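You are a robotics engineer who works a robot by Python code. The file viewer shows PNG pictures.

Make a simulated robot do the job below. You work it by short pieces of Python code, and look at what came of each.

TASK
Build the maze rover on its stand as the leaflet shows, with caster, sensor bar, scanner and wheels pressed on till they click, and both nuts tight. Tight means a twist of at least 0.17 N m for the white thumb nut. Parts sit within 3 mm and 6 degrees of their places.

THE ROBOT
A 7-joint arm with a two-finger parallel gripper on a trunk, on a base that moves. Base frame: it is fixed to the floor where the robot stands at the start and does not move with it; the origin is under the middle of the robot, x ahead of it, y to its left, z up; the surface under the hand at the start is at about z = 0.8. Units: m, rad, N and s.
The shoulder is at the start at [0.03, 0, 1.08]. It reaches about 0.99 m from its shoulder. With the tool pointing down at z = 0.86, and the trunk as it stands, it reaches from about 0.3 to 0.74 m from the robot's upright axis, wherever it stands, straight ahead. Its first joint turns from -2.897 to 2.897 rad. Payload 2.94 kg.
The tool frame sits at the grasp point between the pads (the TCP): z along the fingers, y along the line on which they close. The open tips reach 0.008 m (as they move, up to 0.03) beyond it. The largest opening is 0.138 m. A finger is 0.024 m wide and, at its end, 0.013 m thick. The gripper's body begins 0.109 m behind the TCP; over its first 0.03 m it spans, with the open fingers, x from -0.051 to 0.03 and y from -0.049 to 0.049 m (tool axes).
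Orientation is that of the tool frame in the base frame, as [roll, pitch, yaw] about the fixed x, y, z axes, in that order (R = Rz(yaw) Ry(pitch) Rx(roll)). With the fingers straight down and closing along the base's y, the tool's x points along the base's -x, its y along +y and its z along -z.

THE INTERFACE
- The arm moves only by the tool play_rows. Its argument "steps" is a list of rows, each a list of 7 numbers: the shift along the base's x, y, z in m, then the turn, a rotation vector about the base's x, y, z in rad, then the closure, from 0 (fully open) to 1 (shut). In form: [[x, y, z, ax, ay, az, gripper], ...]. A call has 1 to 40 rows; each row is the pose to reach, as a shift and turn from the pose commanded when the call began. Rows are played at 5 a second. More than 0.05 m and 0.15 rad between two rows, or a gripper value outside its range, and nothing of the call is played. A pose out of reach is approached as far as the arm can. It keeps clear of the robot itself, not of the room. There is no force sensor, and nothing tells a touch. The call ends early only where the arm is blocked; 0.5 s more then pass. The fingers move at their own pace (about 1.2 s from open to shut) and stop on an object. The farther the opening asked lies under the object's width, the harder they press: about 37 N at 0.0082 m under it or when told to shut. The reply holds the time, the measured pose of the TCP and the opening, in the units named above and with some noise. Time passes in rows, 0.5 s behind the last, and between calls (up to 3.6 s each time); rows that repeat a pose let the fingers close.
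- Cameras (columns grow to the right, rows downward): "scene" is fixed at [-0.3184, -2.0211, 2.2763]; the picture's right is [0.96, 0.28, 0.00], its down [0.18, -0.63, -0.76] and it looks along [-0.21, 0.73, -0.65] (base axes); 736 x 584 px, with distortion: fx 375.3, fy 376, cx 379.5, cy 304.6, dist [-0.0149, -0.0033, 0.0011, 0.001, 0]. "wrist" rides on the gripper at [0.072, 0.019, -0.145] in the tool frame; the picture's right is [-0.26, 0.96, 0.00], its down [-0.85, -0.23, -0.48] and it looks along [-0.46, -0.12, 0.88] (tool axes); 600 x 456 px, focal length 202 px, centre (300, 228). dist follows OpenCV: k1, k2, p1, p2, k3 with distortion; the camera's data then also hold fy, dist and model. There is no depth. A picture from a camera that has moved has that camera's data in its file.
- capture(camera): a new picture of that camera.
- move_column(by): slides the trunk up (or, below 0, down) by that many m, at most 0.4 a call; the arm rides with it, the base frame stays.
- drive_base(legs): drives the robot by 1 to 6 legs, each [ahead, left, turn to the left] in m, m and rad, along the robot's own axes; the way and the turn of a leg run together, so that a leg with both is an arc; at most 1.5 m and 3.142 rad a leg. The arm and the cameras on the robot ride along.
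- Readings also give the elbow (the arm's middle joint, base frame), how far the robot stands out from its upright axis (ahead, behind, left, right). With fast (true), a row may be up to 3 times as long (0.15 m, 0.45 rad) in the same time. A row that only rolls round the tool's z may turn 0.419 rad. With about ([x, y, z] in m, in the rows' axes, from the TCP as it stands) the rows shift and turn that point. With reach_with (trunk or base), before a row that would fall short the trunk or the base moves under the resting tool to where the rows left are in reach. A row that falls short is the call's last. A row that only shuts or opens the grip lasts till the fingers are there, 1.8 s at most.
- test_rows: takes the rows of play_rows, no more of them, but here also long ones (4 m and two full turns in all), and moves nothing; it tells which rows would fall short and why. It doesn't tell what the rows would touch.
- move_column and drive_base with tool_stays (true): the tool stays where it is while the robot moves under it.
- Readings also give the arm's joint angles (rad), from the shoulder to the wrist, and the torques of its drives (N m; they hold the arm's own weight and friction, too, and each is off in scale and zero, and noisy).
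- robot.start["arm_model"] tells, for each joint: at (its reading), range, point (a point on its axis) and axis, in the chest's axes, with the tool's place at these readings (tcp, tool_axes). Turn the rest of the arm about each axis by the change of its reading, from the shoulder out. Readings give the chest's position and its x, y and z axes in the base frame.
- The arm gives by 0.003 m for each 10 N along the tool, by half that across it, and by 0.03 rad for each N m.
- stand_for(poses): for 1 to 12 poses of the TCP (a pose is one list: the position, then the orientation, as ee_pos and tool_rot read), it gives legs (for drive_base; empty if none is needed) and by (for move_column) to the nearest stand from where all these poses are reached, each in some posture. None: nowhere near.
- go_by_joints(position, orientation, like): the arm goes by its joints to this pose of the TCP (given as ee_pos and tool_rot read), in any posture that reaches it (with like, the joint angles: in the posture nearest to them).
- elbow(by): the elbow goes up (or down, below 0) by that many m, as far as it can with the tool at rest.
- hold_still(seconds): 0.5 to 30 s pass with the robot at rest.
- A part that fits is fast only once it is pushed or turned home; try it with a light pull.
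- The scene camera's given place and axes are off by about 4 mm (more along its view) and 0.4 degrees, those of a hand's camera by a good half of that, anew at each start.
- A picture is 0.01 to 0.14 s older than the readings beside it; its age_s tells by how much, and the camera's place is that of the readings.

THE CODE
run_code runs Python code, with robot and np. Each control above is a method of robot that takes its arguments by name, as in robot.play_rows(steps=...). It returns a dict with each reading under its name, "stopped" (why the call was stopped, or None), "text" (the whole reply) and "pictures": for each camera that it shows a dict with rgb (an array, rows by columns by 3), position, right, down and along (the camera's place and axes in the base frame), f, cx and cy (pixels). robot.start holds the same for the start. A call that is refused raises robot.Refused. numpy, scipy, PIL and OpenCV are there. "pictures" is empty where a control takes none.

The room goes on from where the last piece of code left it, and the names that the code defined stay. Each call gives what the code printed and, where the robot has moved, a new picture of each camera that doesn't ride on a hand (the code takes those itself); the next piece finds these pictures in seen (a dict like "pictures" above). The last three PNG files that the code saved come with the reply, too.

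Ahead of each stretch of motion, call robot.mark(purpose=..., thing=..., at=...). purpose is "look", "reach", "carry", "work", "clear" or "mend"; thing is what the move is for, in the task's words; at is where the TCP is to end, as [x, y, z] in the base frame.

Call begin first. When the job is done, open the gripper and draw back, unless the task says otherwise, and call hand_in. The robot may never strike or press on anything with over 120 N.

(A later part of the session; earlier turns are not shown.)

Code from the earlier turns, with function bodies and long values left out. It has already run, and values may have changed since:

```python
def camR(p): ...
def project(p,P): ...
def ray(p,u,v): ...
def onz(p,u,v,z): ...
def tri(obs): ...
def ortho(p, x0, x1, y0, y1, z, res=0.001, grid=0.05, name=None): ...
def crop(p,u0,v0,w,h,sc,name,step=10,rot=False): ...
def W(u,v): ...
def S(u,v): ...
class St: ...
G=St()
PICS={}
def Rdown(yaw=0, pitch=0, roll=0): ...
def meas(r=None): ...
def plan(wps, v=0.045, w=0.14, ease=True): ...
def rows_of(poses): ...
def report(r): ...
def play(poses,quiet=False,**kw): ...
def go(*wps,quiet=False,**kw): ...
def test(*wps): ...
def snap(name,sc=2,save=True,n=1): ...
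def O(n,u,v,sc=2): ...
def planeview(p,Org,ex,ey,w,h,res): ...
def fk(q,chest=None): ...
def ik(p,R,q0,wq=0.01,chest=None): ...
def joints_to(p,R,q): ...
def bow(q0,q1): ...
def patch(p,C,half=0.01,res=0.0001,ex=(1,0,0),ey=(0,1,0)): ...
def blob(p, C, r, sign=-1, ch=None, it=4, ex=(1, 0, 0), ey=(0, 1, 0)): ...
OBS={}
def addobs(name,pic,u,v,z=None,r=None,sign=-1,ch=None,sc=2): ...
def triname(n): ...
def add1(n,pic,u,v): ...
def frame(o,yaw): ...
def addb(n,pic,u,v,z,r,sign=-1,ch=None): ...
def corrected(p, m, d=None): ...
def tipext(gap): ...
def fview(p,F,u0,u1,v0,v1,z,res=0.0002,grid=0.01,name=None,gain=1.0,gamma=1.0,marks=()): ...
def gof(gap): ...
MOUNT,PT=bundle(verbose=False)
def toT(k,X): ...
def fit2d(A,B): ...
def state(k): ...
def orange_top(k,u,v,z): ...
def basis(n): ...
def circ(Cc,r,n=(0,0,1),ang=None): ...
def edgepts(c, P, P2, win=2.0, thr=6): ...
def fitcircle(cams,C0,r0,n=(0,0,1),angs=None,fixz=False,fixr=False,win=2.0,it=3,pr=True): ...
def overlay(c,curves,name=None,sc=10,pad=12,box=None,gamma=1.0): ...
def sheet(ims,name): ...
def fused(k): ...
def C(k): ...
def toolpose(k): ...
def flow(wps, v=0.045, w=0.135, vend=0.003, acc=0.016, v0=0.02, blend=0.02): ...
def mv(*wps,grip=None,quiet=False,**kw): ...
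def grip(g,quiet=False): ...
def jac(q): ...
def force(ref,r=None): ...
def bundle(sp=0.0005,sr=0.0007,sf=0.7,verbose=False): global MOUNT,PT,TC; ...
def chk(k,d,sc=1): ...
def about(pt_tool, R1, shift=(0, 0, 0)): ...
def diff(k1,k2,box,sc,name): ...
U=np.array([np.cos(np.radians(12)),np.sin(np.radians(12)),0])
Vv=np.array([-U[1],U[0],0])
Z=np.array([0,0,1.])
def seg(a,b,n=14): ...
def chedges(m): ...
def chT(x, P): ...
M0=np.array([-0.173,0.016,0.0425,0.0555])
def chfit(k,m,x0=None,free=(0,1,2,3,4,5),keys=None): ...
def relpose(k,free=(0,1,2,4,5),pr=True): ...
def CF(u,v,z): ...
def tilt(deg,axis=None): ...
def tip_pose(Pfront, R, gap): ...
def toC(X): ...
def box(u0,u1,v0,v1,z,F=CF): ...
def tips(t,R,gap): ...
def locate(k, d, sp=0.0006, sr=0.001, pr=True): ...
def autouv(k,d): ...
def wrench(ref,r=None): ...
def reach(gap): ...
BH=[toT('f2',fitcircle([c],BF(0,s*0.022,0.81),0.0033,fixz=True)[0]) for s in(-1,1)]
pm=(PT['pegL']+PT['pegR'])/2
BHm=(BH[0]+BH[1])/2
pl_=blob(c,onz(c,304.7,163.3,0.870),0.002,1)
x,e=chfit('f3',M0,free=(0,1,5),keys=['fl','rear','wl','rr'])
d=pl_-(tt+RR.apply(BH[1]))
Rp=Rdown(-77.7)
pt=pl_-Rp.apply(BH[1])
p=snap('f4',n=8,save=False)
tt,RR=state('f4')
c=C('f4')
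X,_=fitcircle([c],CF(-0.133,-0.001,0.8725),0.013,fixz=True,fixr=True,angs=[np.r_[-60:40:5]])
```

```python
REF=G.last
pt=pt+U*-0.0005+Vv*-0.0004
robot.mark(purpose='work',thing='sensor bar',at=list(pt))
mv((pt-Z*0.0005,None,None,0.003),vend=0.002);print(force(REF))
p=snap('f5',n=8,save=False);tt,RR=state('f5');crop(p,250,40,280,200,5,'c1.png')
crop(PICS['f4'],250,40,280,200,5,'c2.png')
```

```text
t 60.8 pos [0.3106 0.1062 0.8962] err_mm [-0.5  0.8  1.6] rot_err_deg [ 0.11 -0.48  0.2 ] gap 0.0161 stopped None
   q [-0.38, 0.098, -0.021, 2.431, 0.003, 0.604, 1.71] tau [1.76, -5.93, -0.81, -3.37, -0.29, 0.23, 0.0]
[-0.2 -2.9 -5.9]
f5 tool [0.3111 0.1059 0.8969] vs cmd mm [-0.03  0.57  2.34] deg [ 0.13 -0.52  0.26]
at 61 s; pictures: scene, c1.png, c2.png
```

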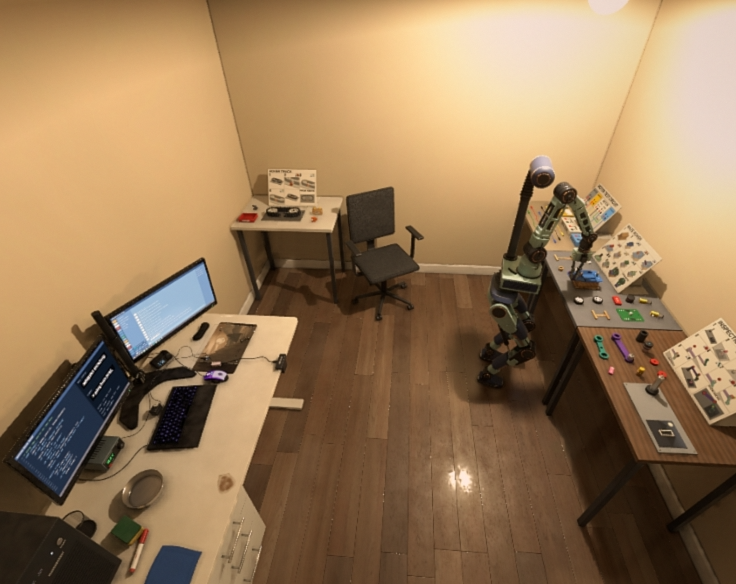

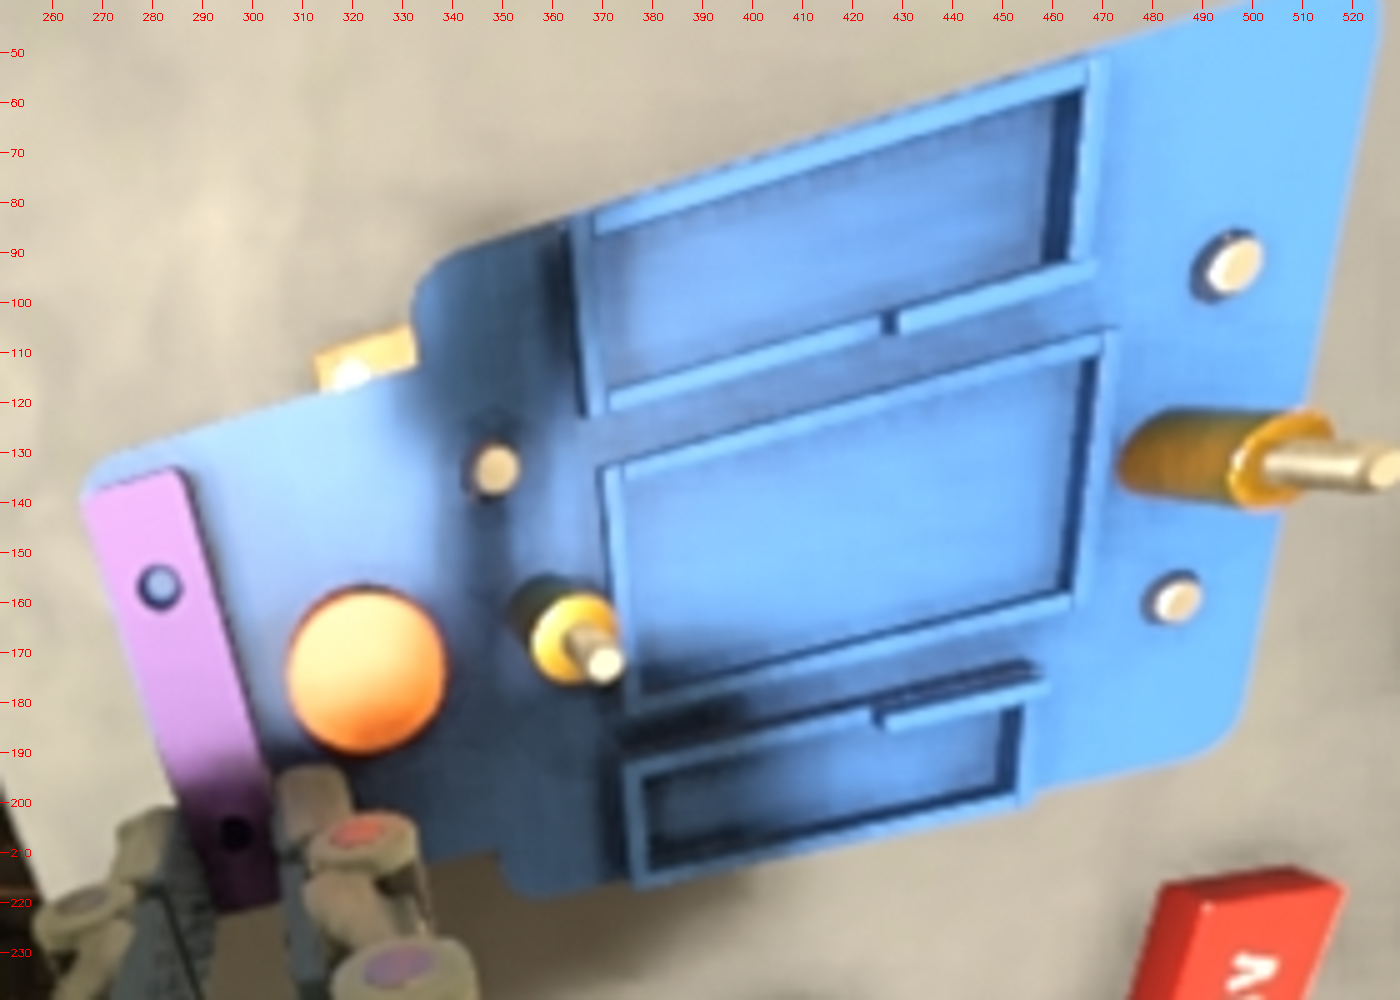

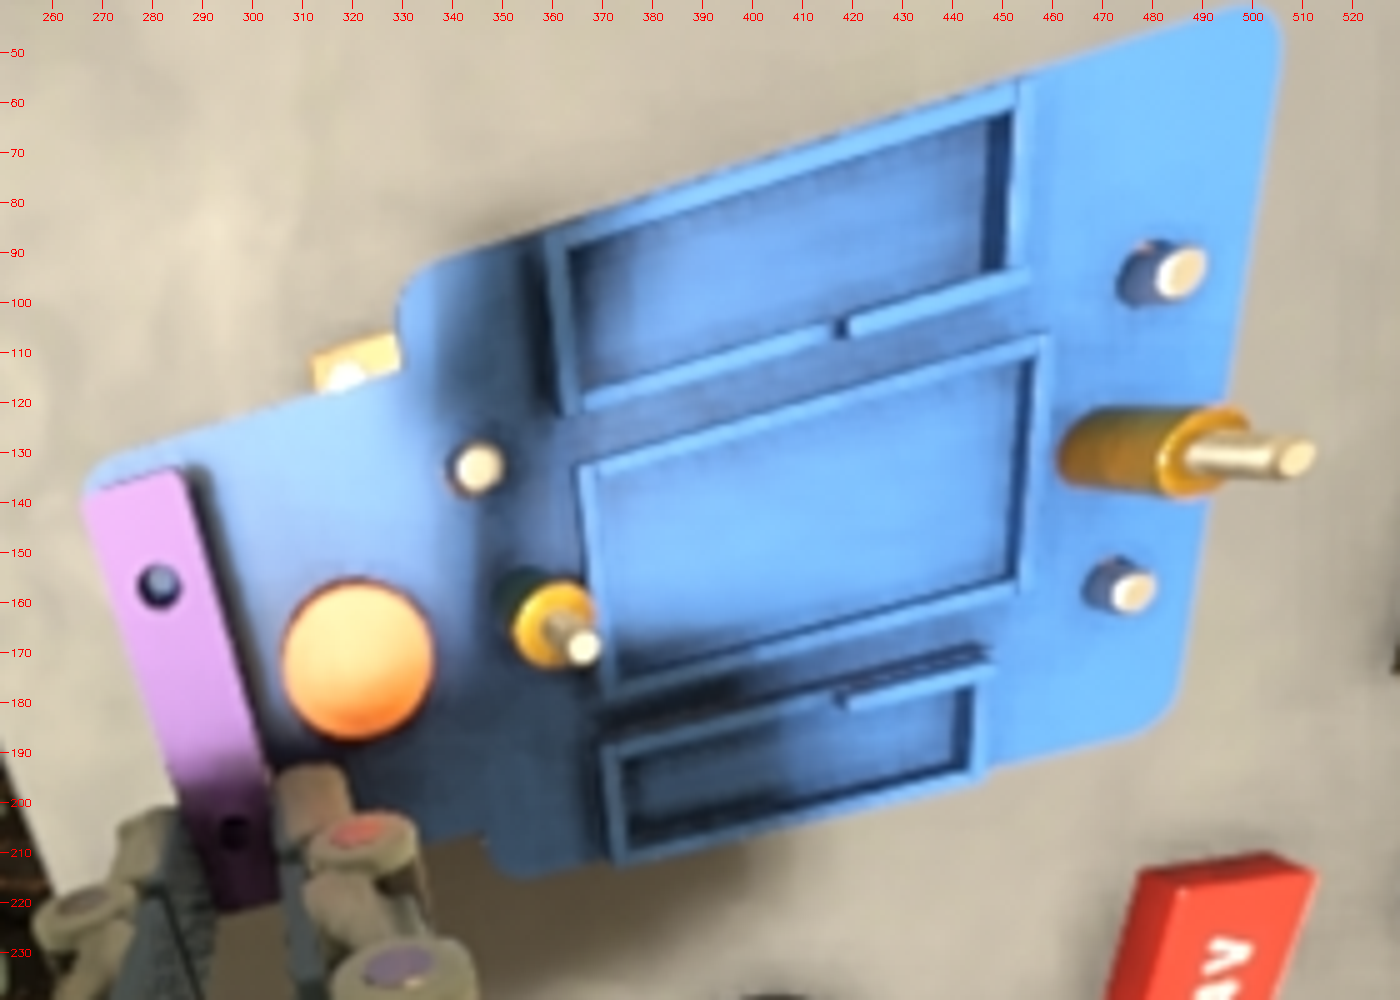

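```python
def tip_pose(Pfront,R,gap): return np.array(Pfront)-R.apply([0,-gap/2,reach(gap)])
Rb=tilt(5.0)*Rdown(-77.7);gapB=0.10
pB=tip_pose(CF(-0.1612,-0.0012,0.8705),Rb,gapB);print(pB,toC(pB))
robot.mark(purpose='reach',thing='sensor bar',at=list(pB))
p0=pt+Z*0.003
mv((p0,None,None,0.003),vend=0.002,grip=gof(0.028),quiet=True)
dv=(p0-pB)@Vv
mv((p0+Z*0.02,None,gof(0.035),0.015),(pB+Vv*dv+Z*0.024+U*-0.008,Rb,gof(0.092),0.015),(pB+Z*0.018,Rb,gof(gapB),0.015),(pB+Z*0.009,None,None,0.008))
REF=G.last
p=snap('f6',n=8,save=False);tt,RR=state('f6');c=C('f6')
overlay(c,tips(pB,Rb,gapB)+[box(-0.170,-0.154,-0.039,0.037,0.8705)],'o.png',sc=6,box=(205,100,450,270),gamma=0.8);
```

```text
[0.35724412 0.14354918 0.88958144] [-0.10934029 -0.0009382   0.88958144]
t 64.3 pos [0.358  0.1437 0.898 ] err_mm [ 0.8  0.2 -0.6] rot_err_deg [-0.07 -0.06 -0.03] gap 0.1 stopped None
   q [-0.335, 0.276, 0.075, 2.176, -0.007, 0.777, 1.77] tau [0.74, -11.08, 0.53, -5.26, 0.08, 0.24, -0.08]
f6 tool [0.3575 0.1437 0.8981] vs cmd mm [ 0.24  0.14 -0.44] deg [-0.04 -0.1  -0.03]
at 64 s; pictures: scene, o.png
```

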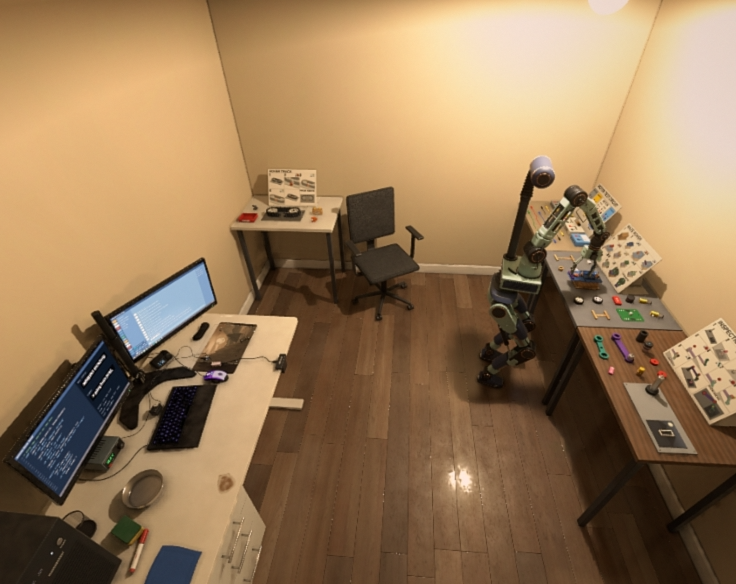

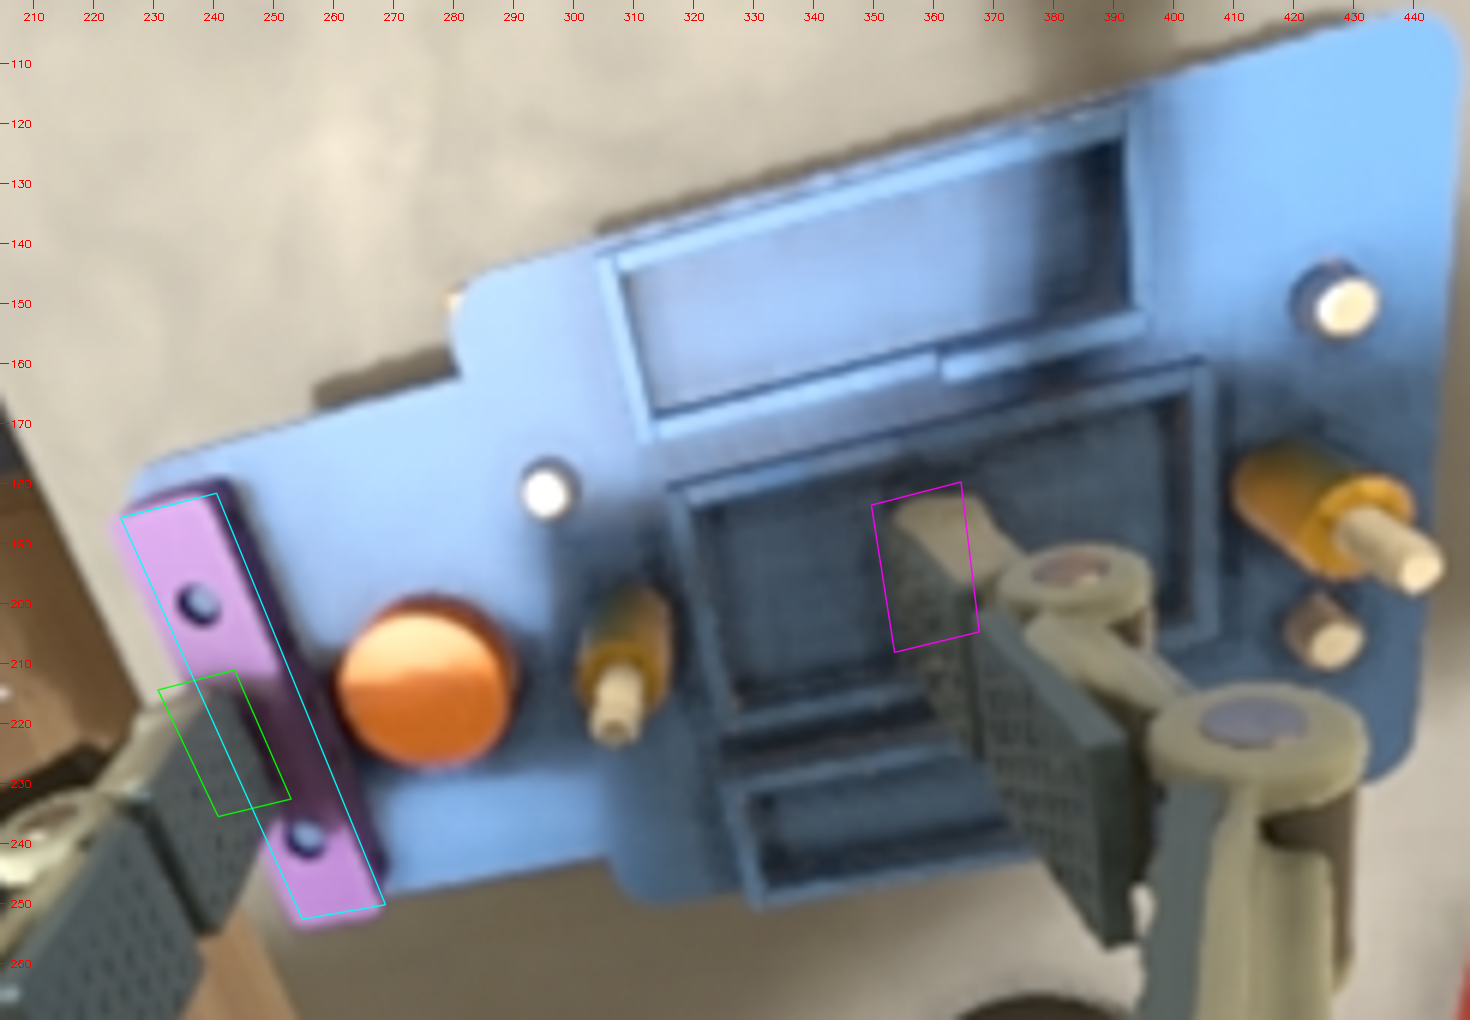

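```python
robot.mark(purpose='work',thing='sensor bar',at=list(pB))
mv((pB-Z*0.004,None,None,0.003),vend=0.002);print('force',force(REF))
p=snap('f7',n=6,save=False);tt,RR=state('f7');c=C('f7')
overlay(c,[box(-0.170,-0.154,-0.039,0.037,0.8705)],'c1.png',sc=6,box=(205,100,460,270),gamma=0.8)
mv((pB-Z*0.012,None,None,0.003),vend=0.002);print('force',force(REF))
p=snap('f8',n=6,save=False);tt,RR=state('f8');c=C('f8')
overlay(c,[box(-0.170,-0.154,-0.039,0.037,0.8705)],'c2.png',sc=6,box=(205,100,460,270),gamma=0.8);
```

```text
t 65.7 pos [0.3567 0.1433 0.8919] err_mm [-0.5 -0.2  6.3] rot_err_deg [ 0.01  0.08 -0.03] gap 0.1017 stopped None
   q [-0.335, 0.291, 0.073, 2.176, -0.007, 0.761, 1.77] tau [0.59, -5.27, 0.32, -2.42, 0.04, -0.6, -0.02]
force [  1.5   0.7 -16.9]
f7 tool [0.357  0.1434 0.8917] vs cmd mm [-0.22 -0.12  6.08] deg [-0.02 -0.05  0.  ]
t 66.9 pos [0.3574 0.1436 0.8908] err_mm [ 0.2  0.1 13.2] rot_err_deg [ 0.03  0.02 -0.08] gap 0.1051 stopped None
   q [-0.335, 0.302, 0.073, 2.169, -0.007, 0.761, 1.766] tau [0.26, 0.28, 0.23, 1.71, 0.0, -1.36, -0.06]
force [  2.2   1.3 -35.3]
f8 tool [0.3578 0.143  0.8908] vs cmd mm [ 0.59 -0.59 13.25] deg [0.01 0.05 0.04]
at 67 s; pictures: scene, c1.png, c2.png
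```

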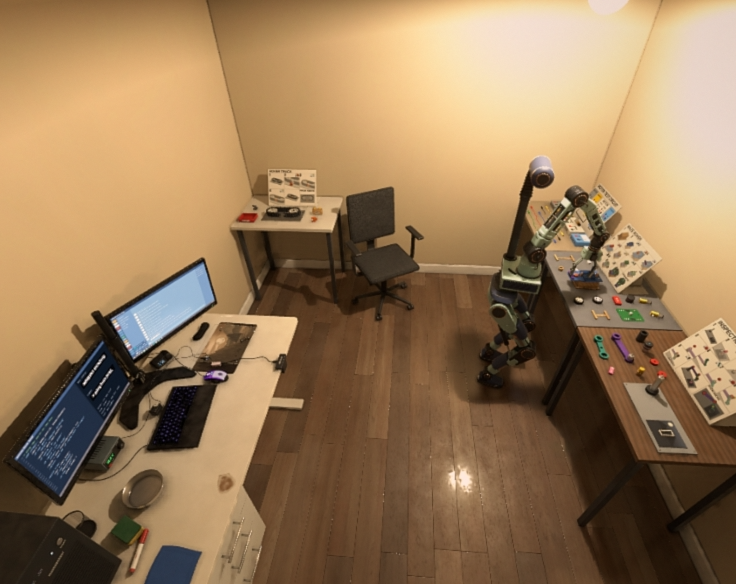

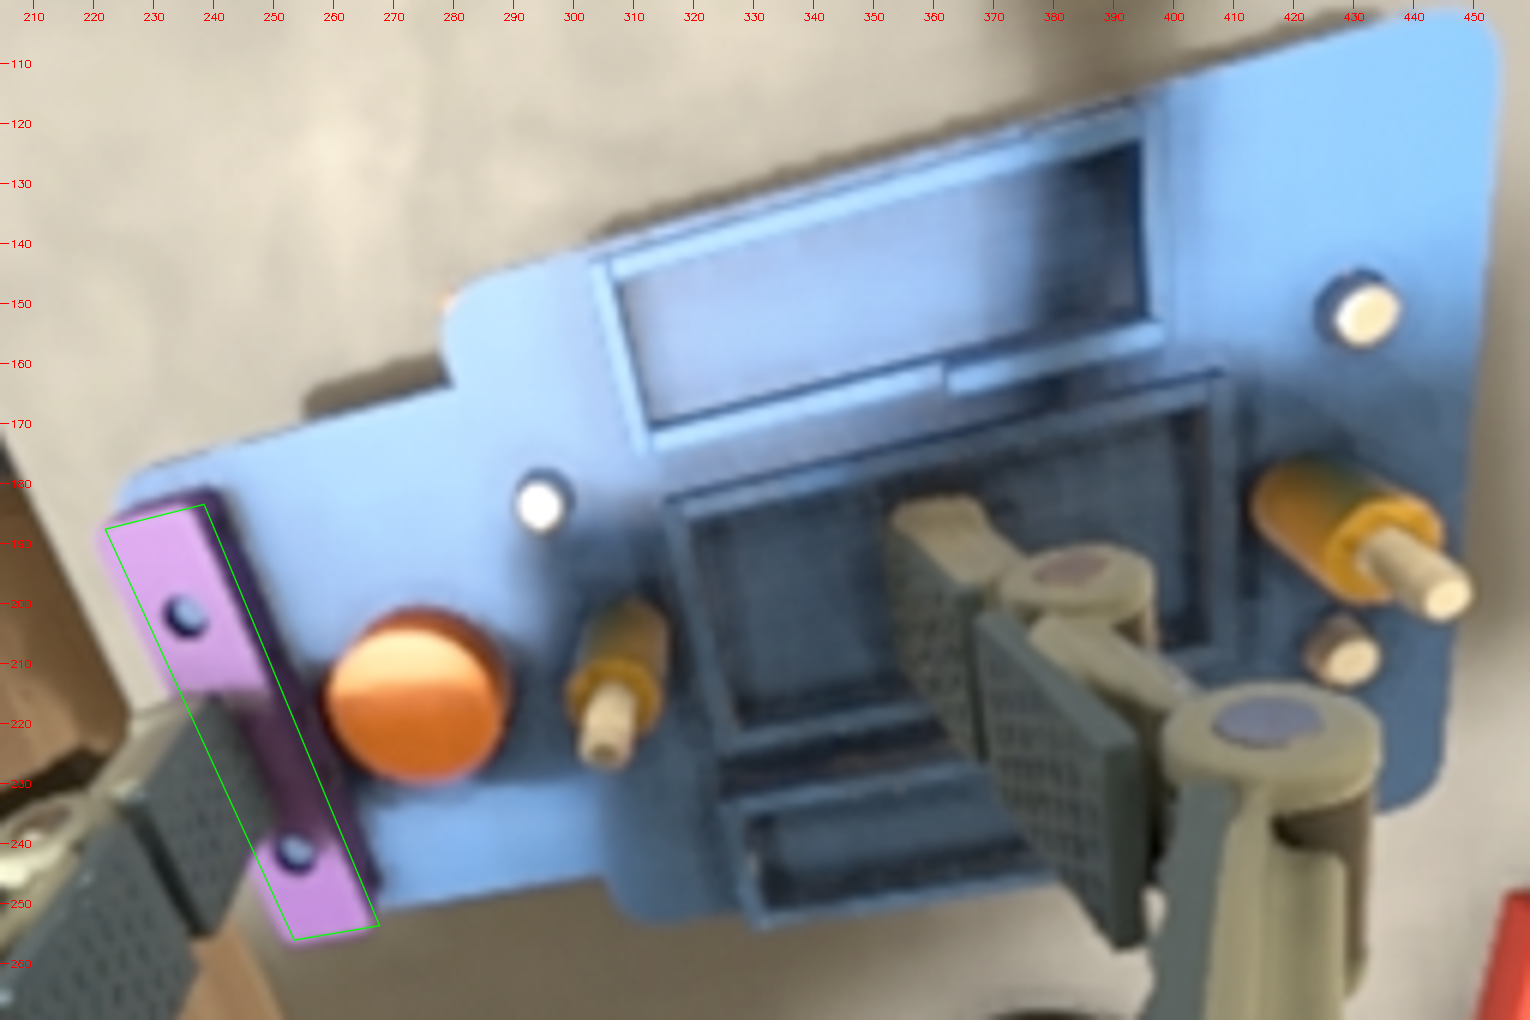

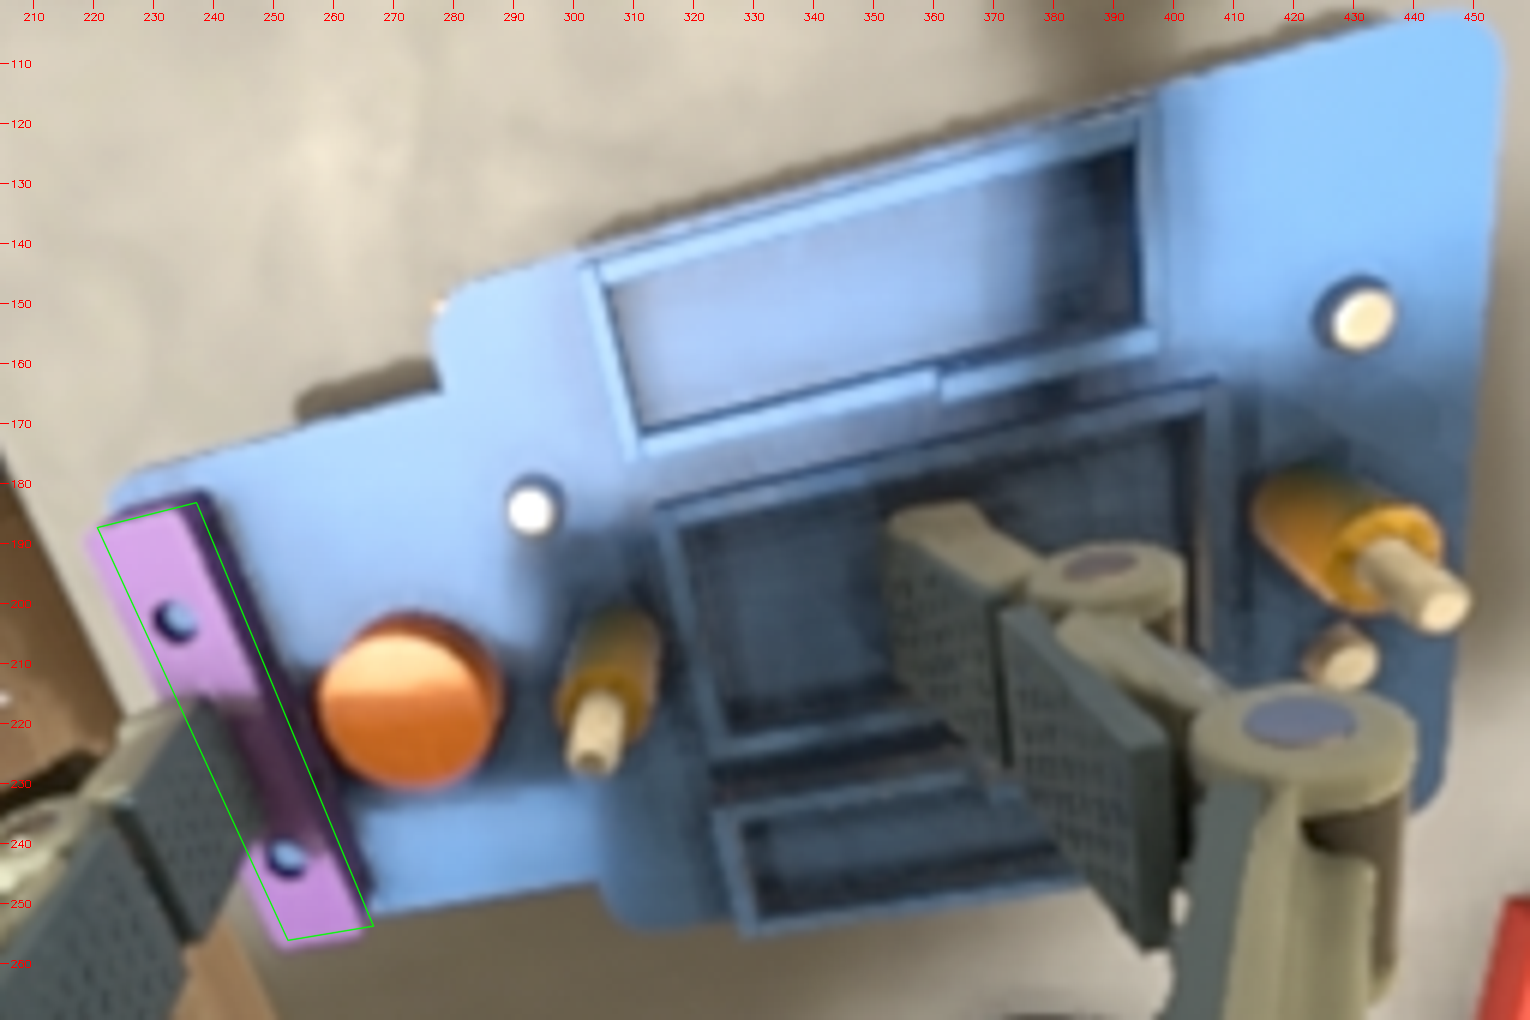

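```python
p0=pt+Z*0.002
robot.mark(purpose='reach',thing='sensor bar',at=list(p0))
mv((pB+Z*0.004,None,None,0.008),(pB+Z*0.02,None,None,0.015),(pB+Vv*dv+Z*0.026+U*-0.006,Rb,gof(0.094),0.015),(p0+Z*0.022,Rp,gof(0.032),0.015),(p0+Z*0.012,None,gof(0.028),0.008),(p0,None,None,0.006),grip=gof(0.006))
p=snap('f9',n=6,save=False);state('f9');REF=G.last
robot.mark(purpose='work',thing='sensor bar',at=list(p0+Z*0.003))
mv((p0+Z*0.003,None,None,0.002),vend=0.002);print(force(REF))
p=snap('f10',n=6,save=False);state('f10');crop(p,250,30,290,230,5,'c1.png')
diff('f9','f10',(250,30,290,230),5,'c3.png')
```

```text
t 70.4 pos [0.3105 0.1056 0.8976] err_mm [-0.6  0.2  0.5] rot_err_deg [ 0.06 -0.02  0.2 ] gap 0.0162 stopped None
   q [-0.302, 0.098, 0.059, 2.424, -0.007, 0.618, 1.721] tau [0.33, -7.84, 0.28, -5.19, 0.07, 0.06, -0.04]
f9 tool [0.3106 0.1057 0.8975] vs cmd mm [-0.48  0.35  0.38] deg [ 0.12 -0.01  0.18]
t 71.1 pos [0.3104 0.107  0.9001] err_mm [-0.7  1.6  0. ] rot_err_deg [-0.    0.27  0.26] gap 0.0162 stopped None
   q [-0.3, 0.094, 0.058, 2.419, -0.005, 0.632, 1.714] tau [1.29, -8.49, -0.61, -4.8, -0.26, 0.17, 0.1]
[ 0.3 -2.4  0.7]
f10 tool [0.3105 0.1062 0.8998] vs cmd mm [-0.61  0.82 -0.3 ] deg [0.04 0.25 0.29]
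at 71 s; pictures: scene, c1.png, c3.png
```

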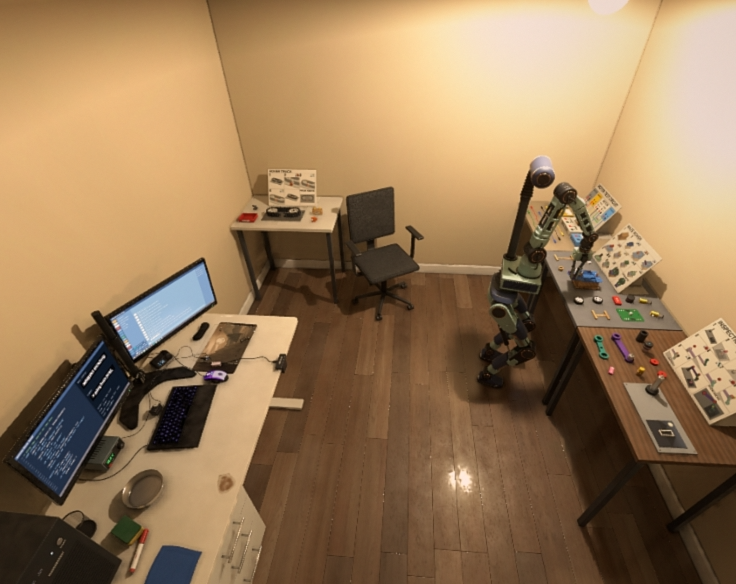

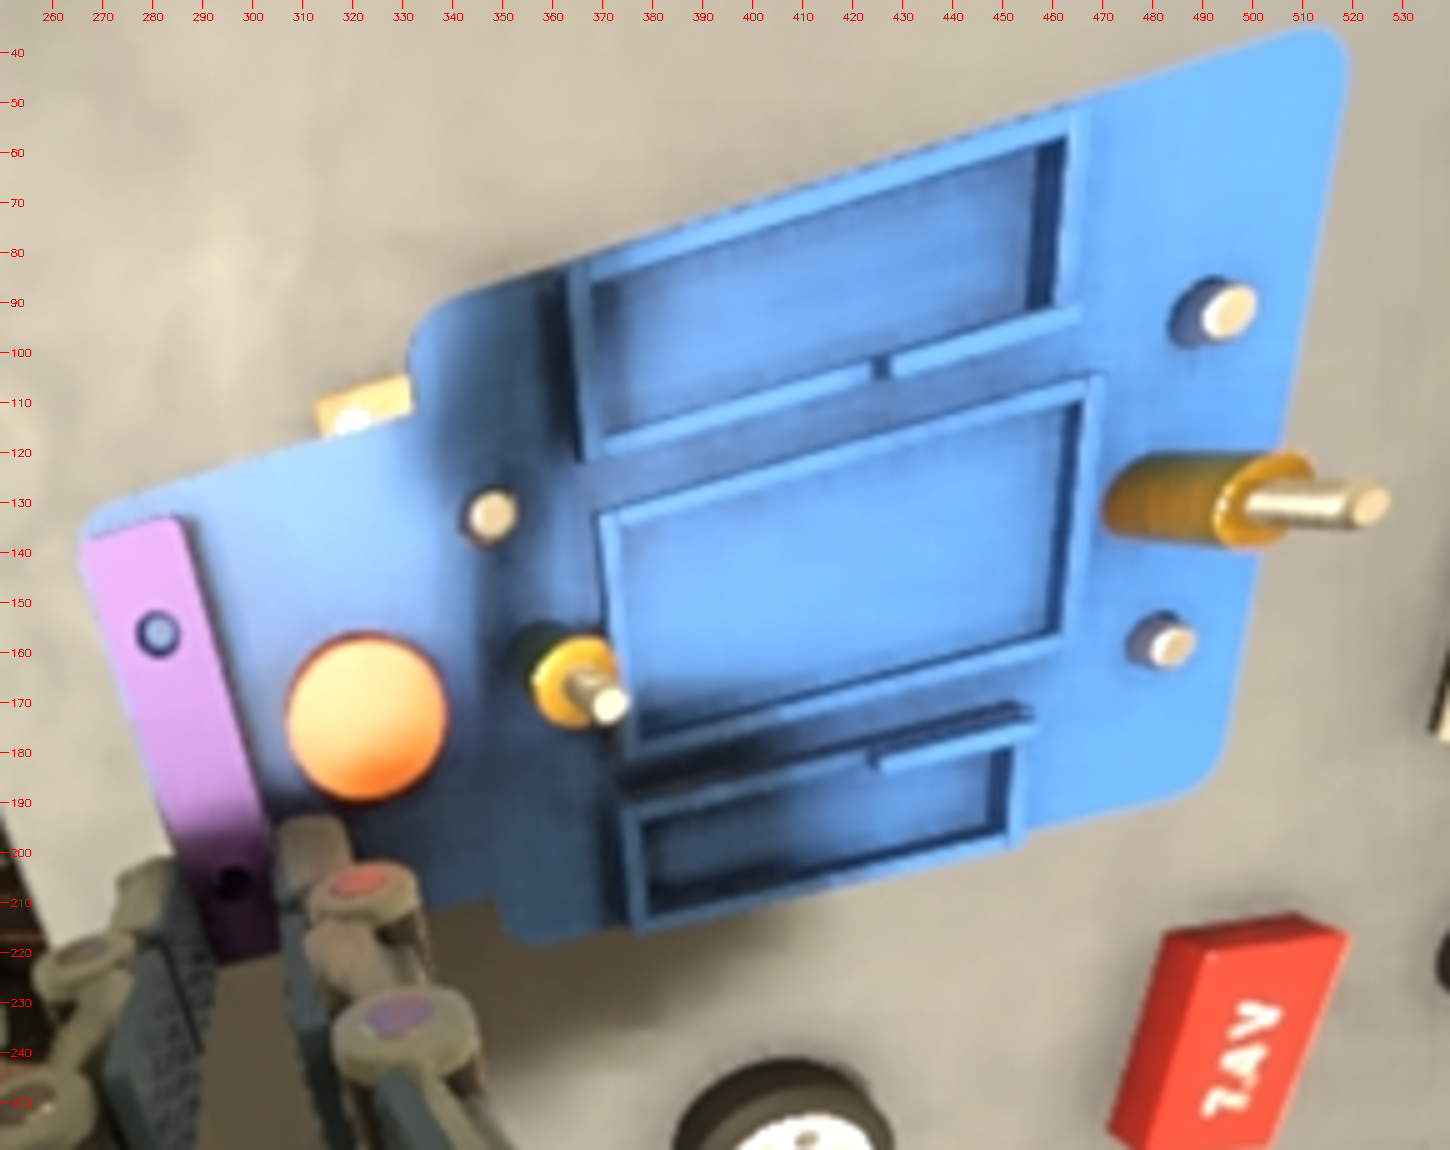

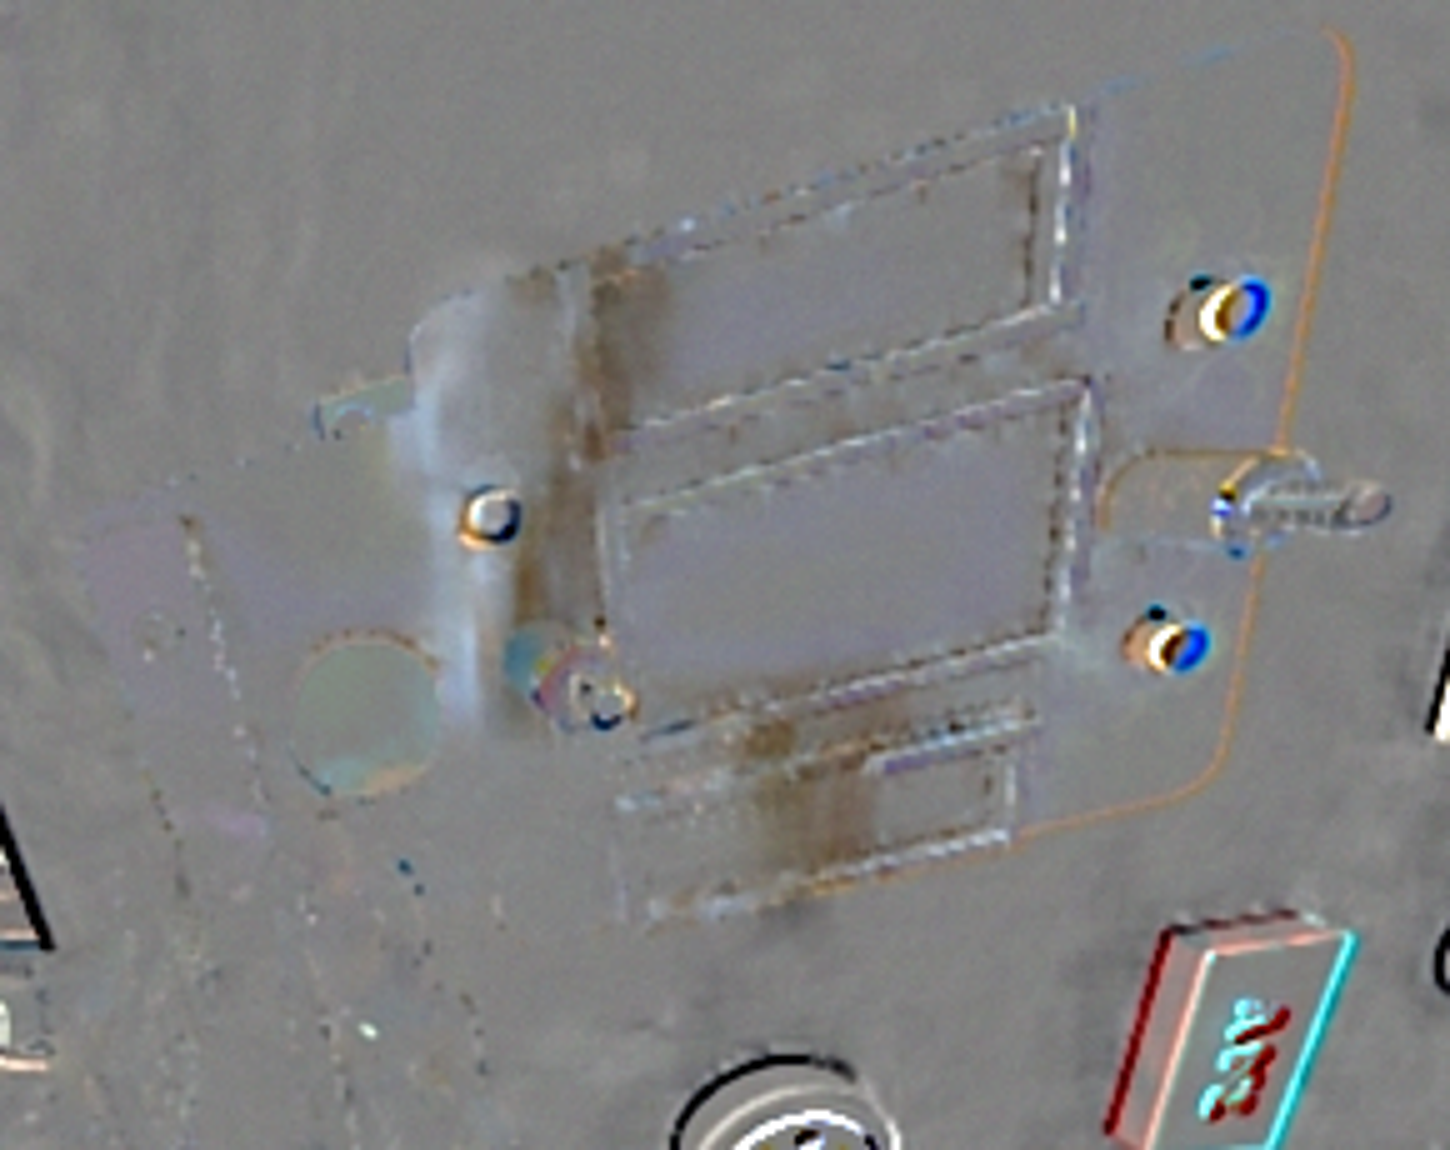

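```python
crop(PICS['f3'],450,190,150,130,9,'c1.png')
crop(PICS['c1'],190,255,100,90,10,'c2.png')
crop(PICS['e1'],420,225,180,115,8,'c3.png')
```

```text
at 71 s; pictures: c1.png, c2.png, c3.png
```

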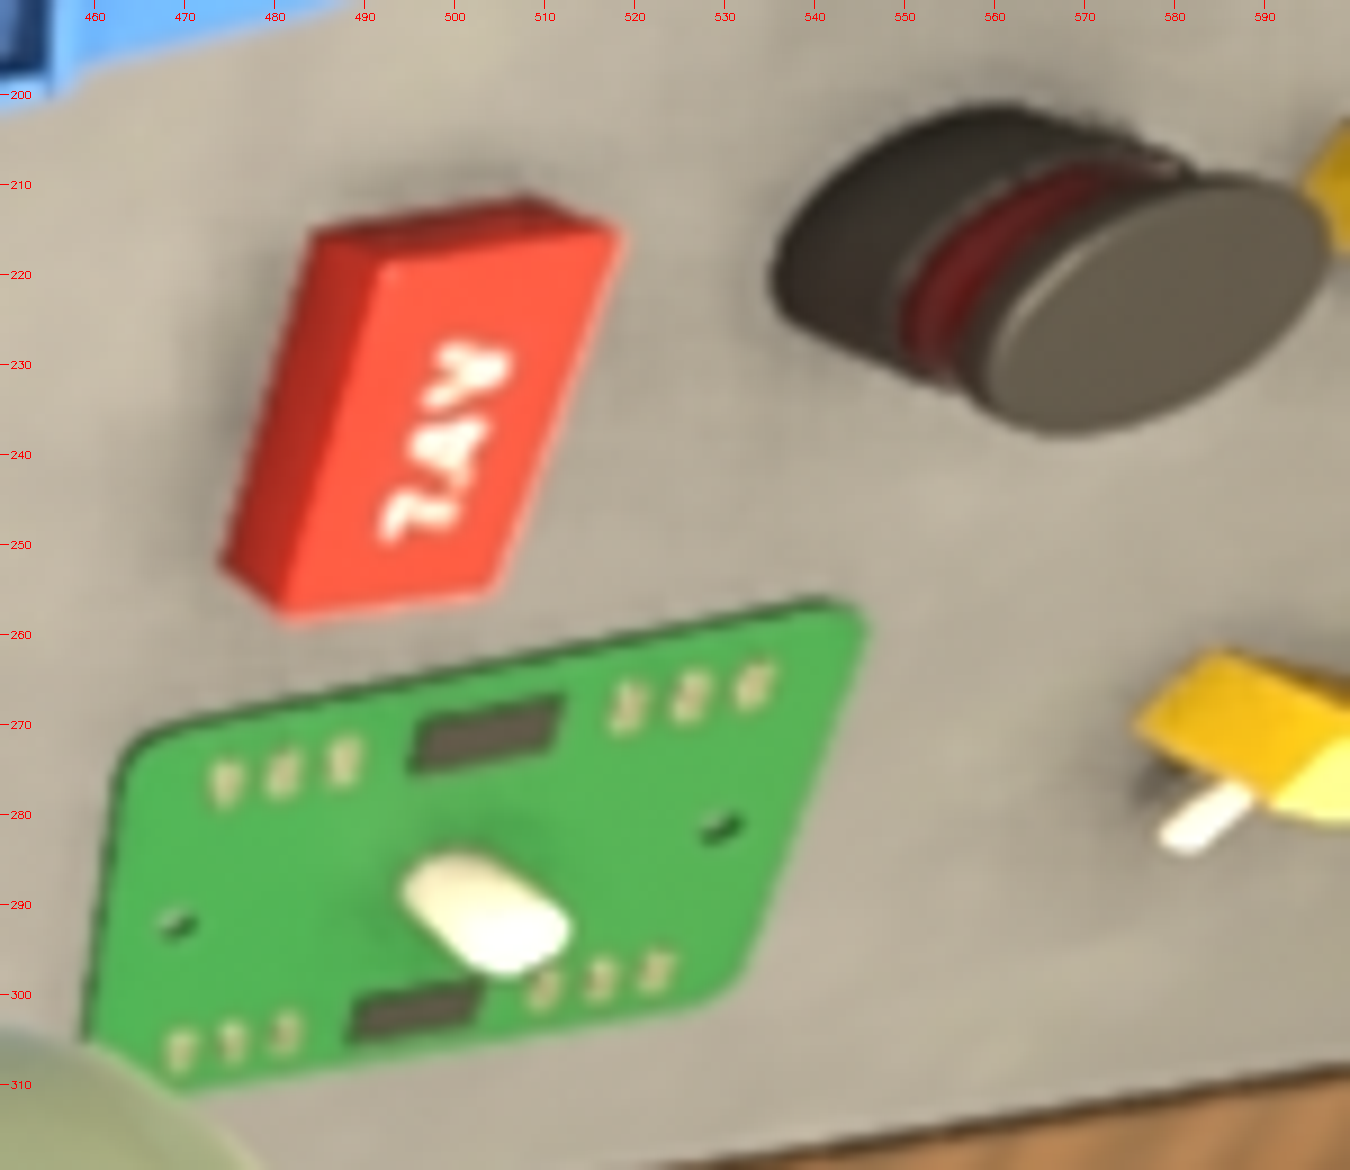

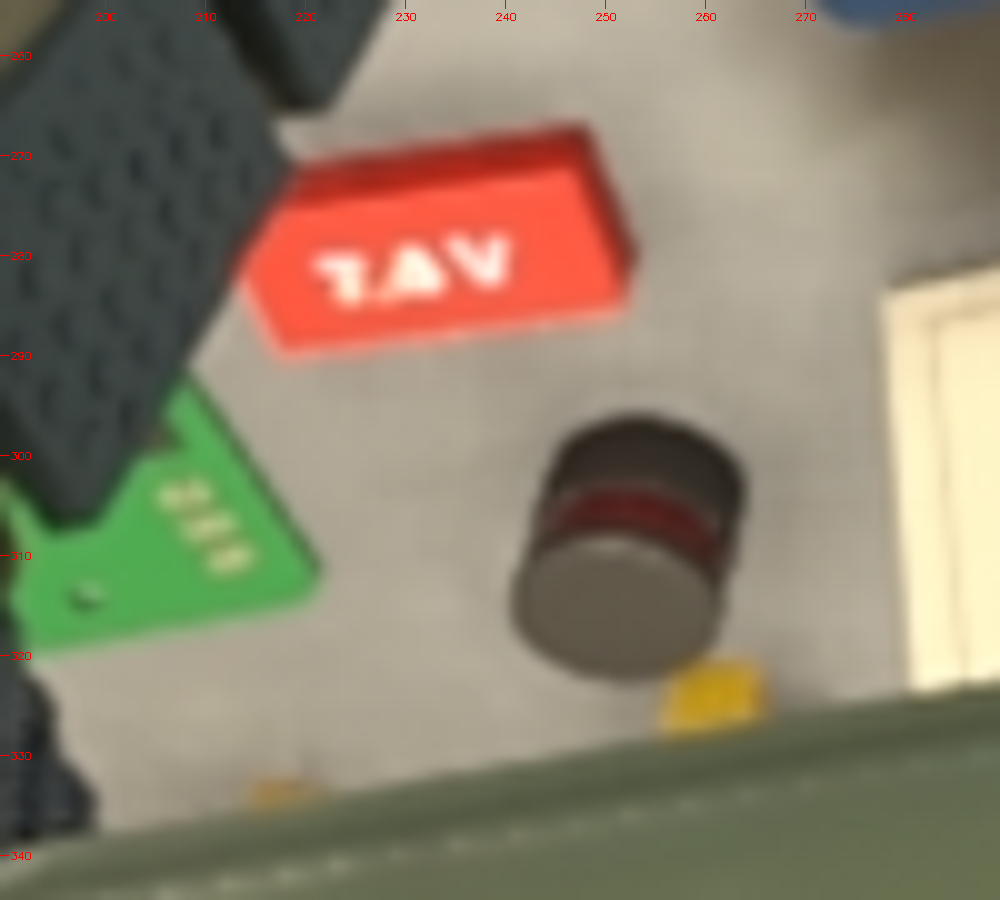

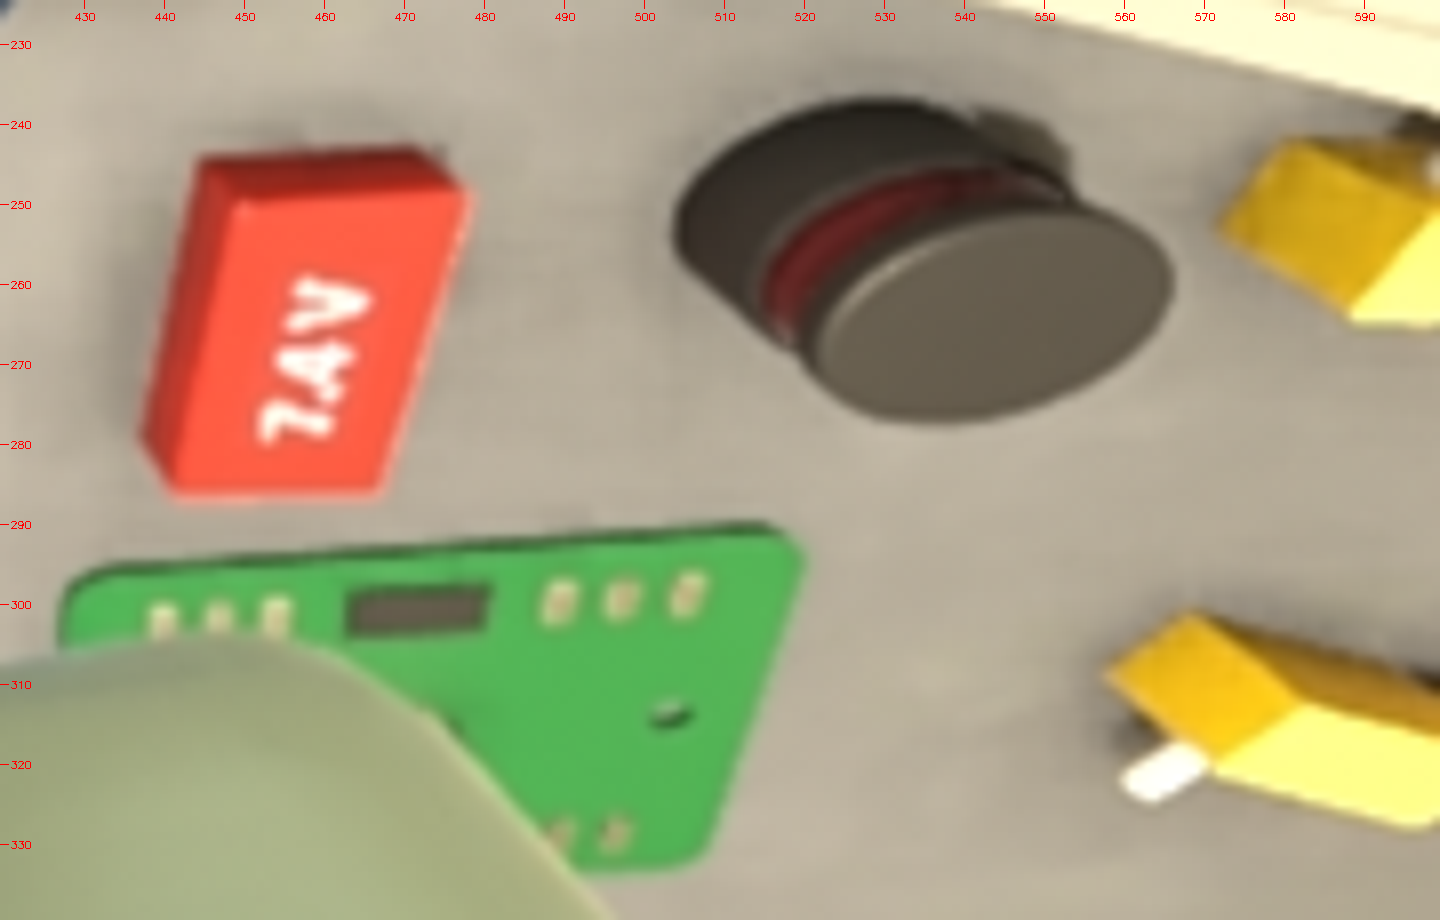

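```python
D={'batNL':{'f3':(492.3,218.3),'e1':(449.3,249.5),'c1':(246.7,271),'a2':(54.3,62)},
'batFL':{'f3':(519,214.5),'e1':(478.8,248),'c1':(252.7,285.8),'a2':(83.8,87.3)},
'batFR':{'f3':(504.3,255.8),'e1':(467.3,287),'c1':(217.5,290.7),'a2':(40,99.3)},
'batNR':{'f3':(481,259),'e1':(441,287.3),'a2':(5.7,74.8)},
'batNLb':{'f3':(484,214.7),'e1':(444.3,243.7),'c1':(248.3,266.7),'a2':(56,55.3)},
'scanT':{'f3':(578.3,223.6),'e1':(544,264.3),'c1':(251,315.3),'a2':(113,130.5),'a1':(279.7,187.8)},
'mRa':{'e1':(557.3,309),'f3':(575.3,270),'a2':(99.6,160)},'mRb':{'e1':(568.4,300.5),'f3':(585,261.3),'a2':(110.3,159.7)},
'mRta':{'e1':(570.7,320.3),'a2':(99.3,167.2)},'mRtb':{'e1':(582.7,312),'a2':(110.3,167)},'mRsh':{'e1':(562.3,322.7),'f3':(580.5,282.7),'a2':(92.8,166.6)},
'bdN':{'f3':(469.3,292.2)},'bdF':{'f3':(529.7,281.5),'c1':(198.3,314)},'pinN':{'f3':(363.8,142.4)}}
for n,d in D.items():
    for k,uv in d.items(): add1(n,k,*uv)
for k in ('f3',):
    for n,uv in autouv(k,dict(pinFL=(.003,1),pinFR=(.003,1))).items(): add1(n,k,*uv)
addobs('whB','f3',832,523,.819,.02,1)
for k in ('f1','e4'): addobs('nutA',k,*dict(f1=(461,427),e4=(880,260))[k],.81,.003,-1);addobs('nutB',k,*dict(f1=(509,37),e4=(1183,261))[k],.81,.003,-1)
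addobs('whA','e4',411,550,.819,.02,1);addobs('whB','e4',551,613,.819,.02,1);addobs('bar1','e4',908,379,.81,.003,-1);addobs('bar2','e4',990,341,.81,.003,-1)
addobs('bar1','f1',595,393,.81,.003,-1);addobs('bar2','f1',568,302,.81,.003,-1);addobs('bdF','f1',1022,681,.8015,.003,-1)
for n in ('pegL','pegR','postF','postR'): OBS[n].pop('e1',None)
bundle()
for n in list(D)+['nutA','nutB','whA','whB','pinFL','pinFR']: print(n,np.round(PT[n],4),max(round(float(np.linalg.norm(project(C(k),PT[n])-uv)),2) for k,uv in OBS[n].items()))
for k,nm in (('f3','c1.png'),('c1','c2.png')): fview(C(k),CF,-0.115,0.02,-0.062,0.062,0.8665,res=0.00013,name=nm,gamma=0.7)
```

```text
moved whB e4 0.2 2.4
mount mm [2.59 0.41 0.23] deg [-0.19   0.185  0.092] rms 0.74 cam [ 0.0709  0.0219 -0.1455]
batNL [0.5537 0.0561 0.8116] 0.54
batFL [0.5862 0.0609 0.8131] 0.39
batFR [ 0.595  -0.0079  0.8132] 0.34
batNR [ 0.5608 -0.0106  0.8137] 0.75
batNLb [0.5542 0.0553 0.7975] 0.44
scanT [0.6465 0.0526 0.8311] 1.17
mRa [ 0.736  -0.0528  0.8021] 0.55
mRb [ 0.74   -0.0342  0.8024] 0.44
mRta [ 0.7381 -0.0537  0.8201] 0.13
mRtb [ 0.7415 -0.0344  0.8206] 0.13
mRsh [ 0.742  -0.0702  0.8126] 0.41
bdN [ 0.5795 -0.094   0.8019] 0.38
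bdF [ 0.6736 -0.0741  0.802 ] 0.54
pinN [0.3537 0.1688 0.8684] 0.47
nutA [0.3697 0.2955 0.8104] 0.4
nutB [0.4642 0.4191 0.8104] 0.27
whA [ 0.3491 -0.0422  0.8198] 0.56
whB [ 0.4605 -0.0063  0.8197] 1.05
pinFL [0.4583 0.1906 0.8686] 0.56
pinFR [0.468  0.1437 0.8685] 0.81
at 71 s; pictures: c1.png, c2.png
```

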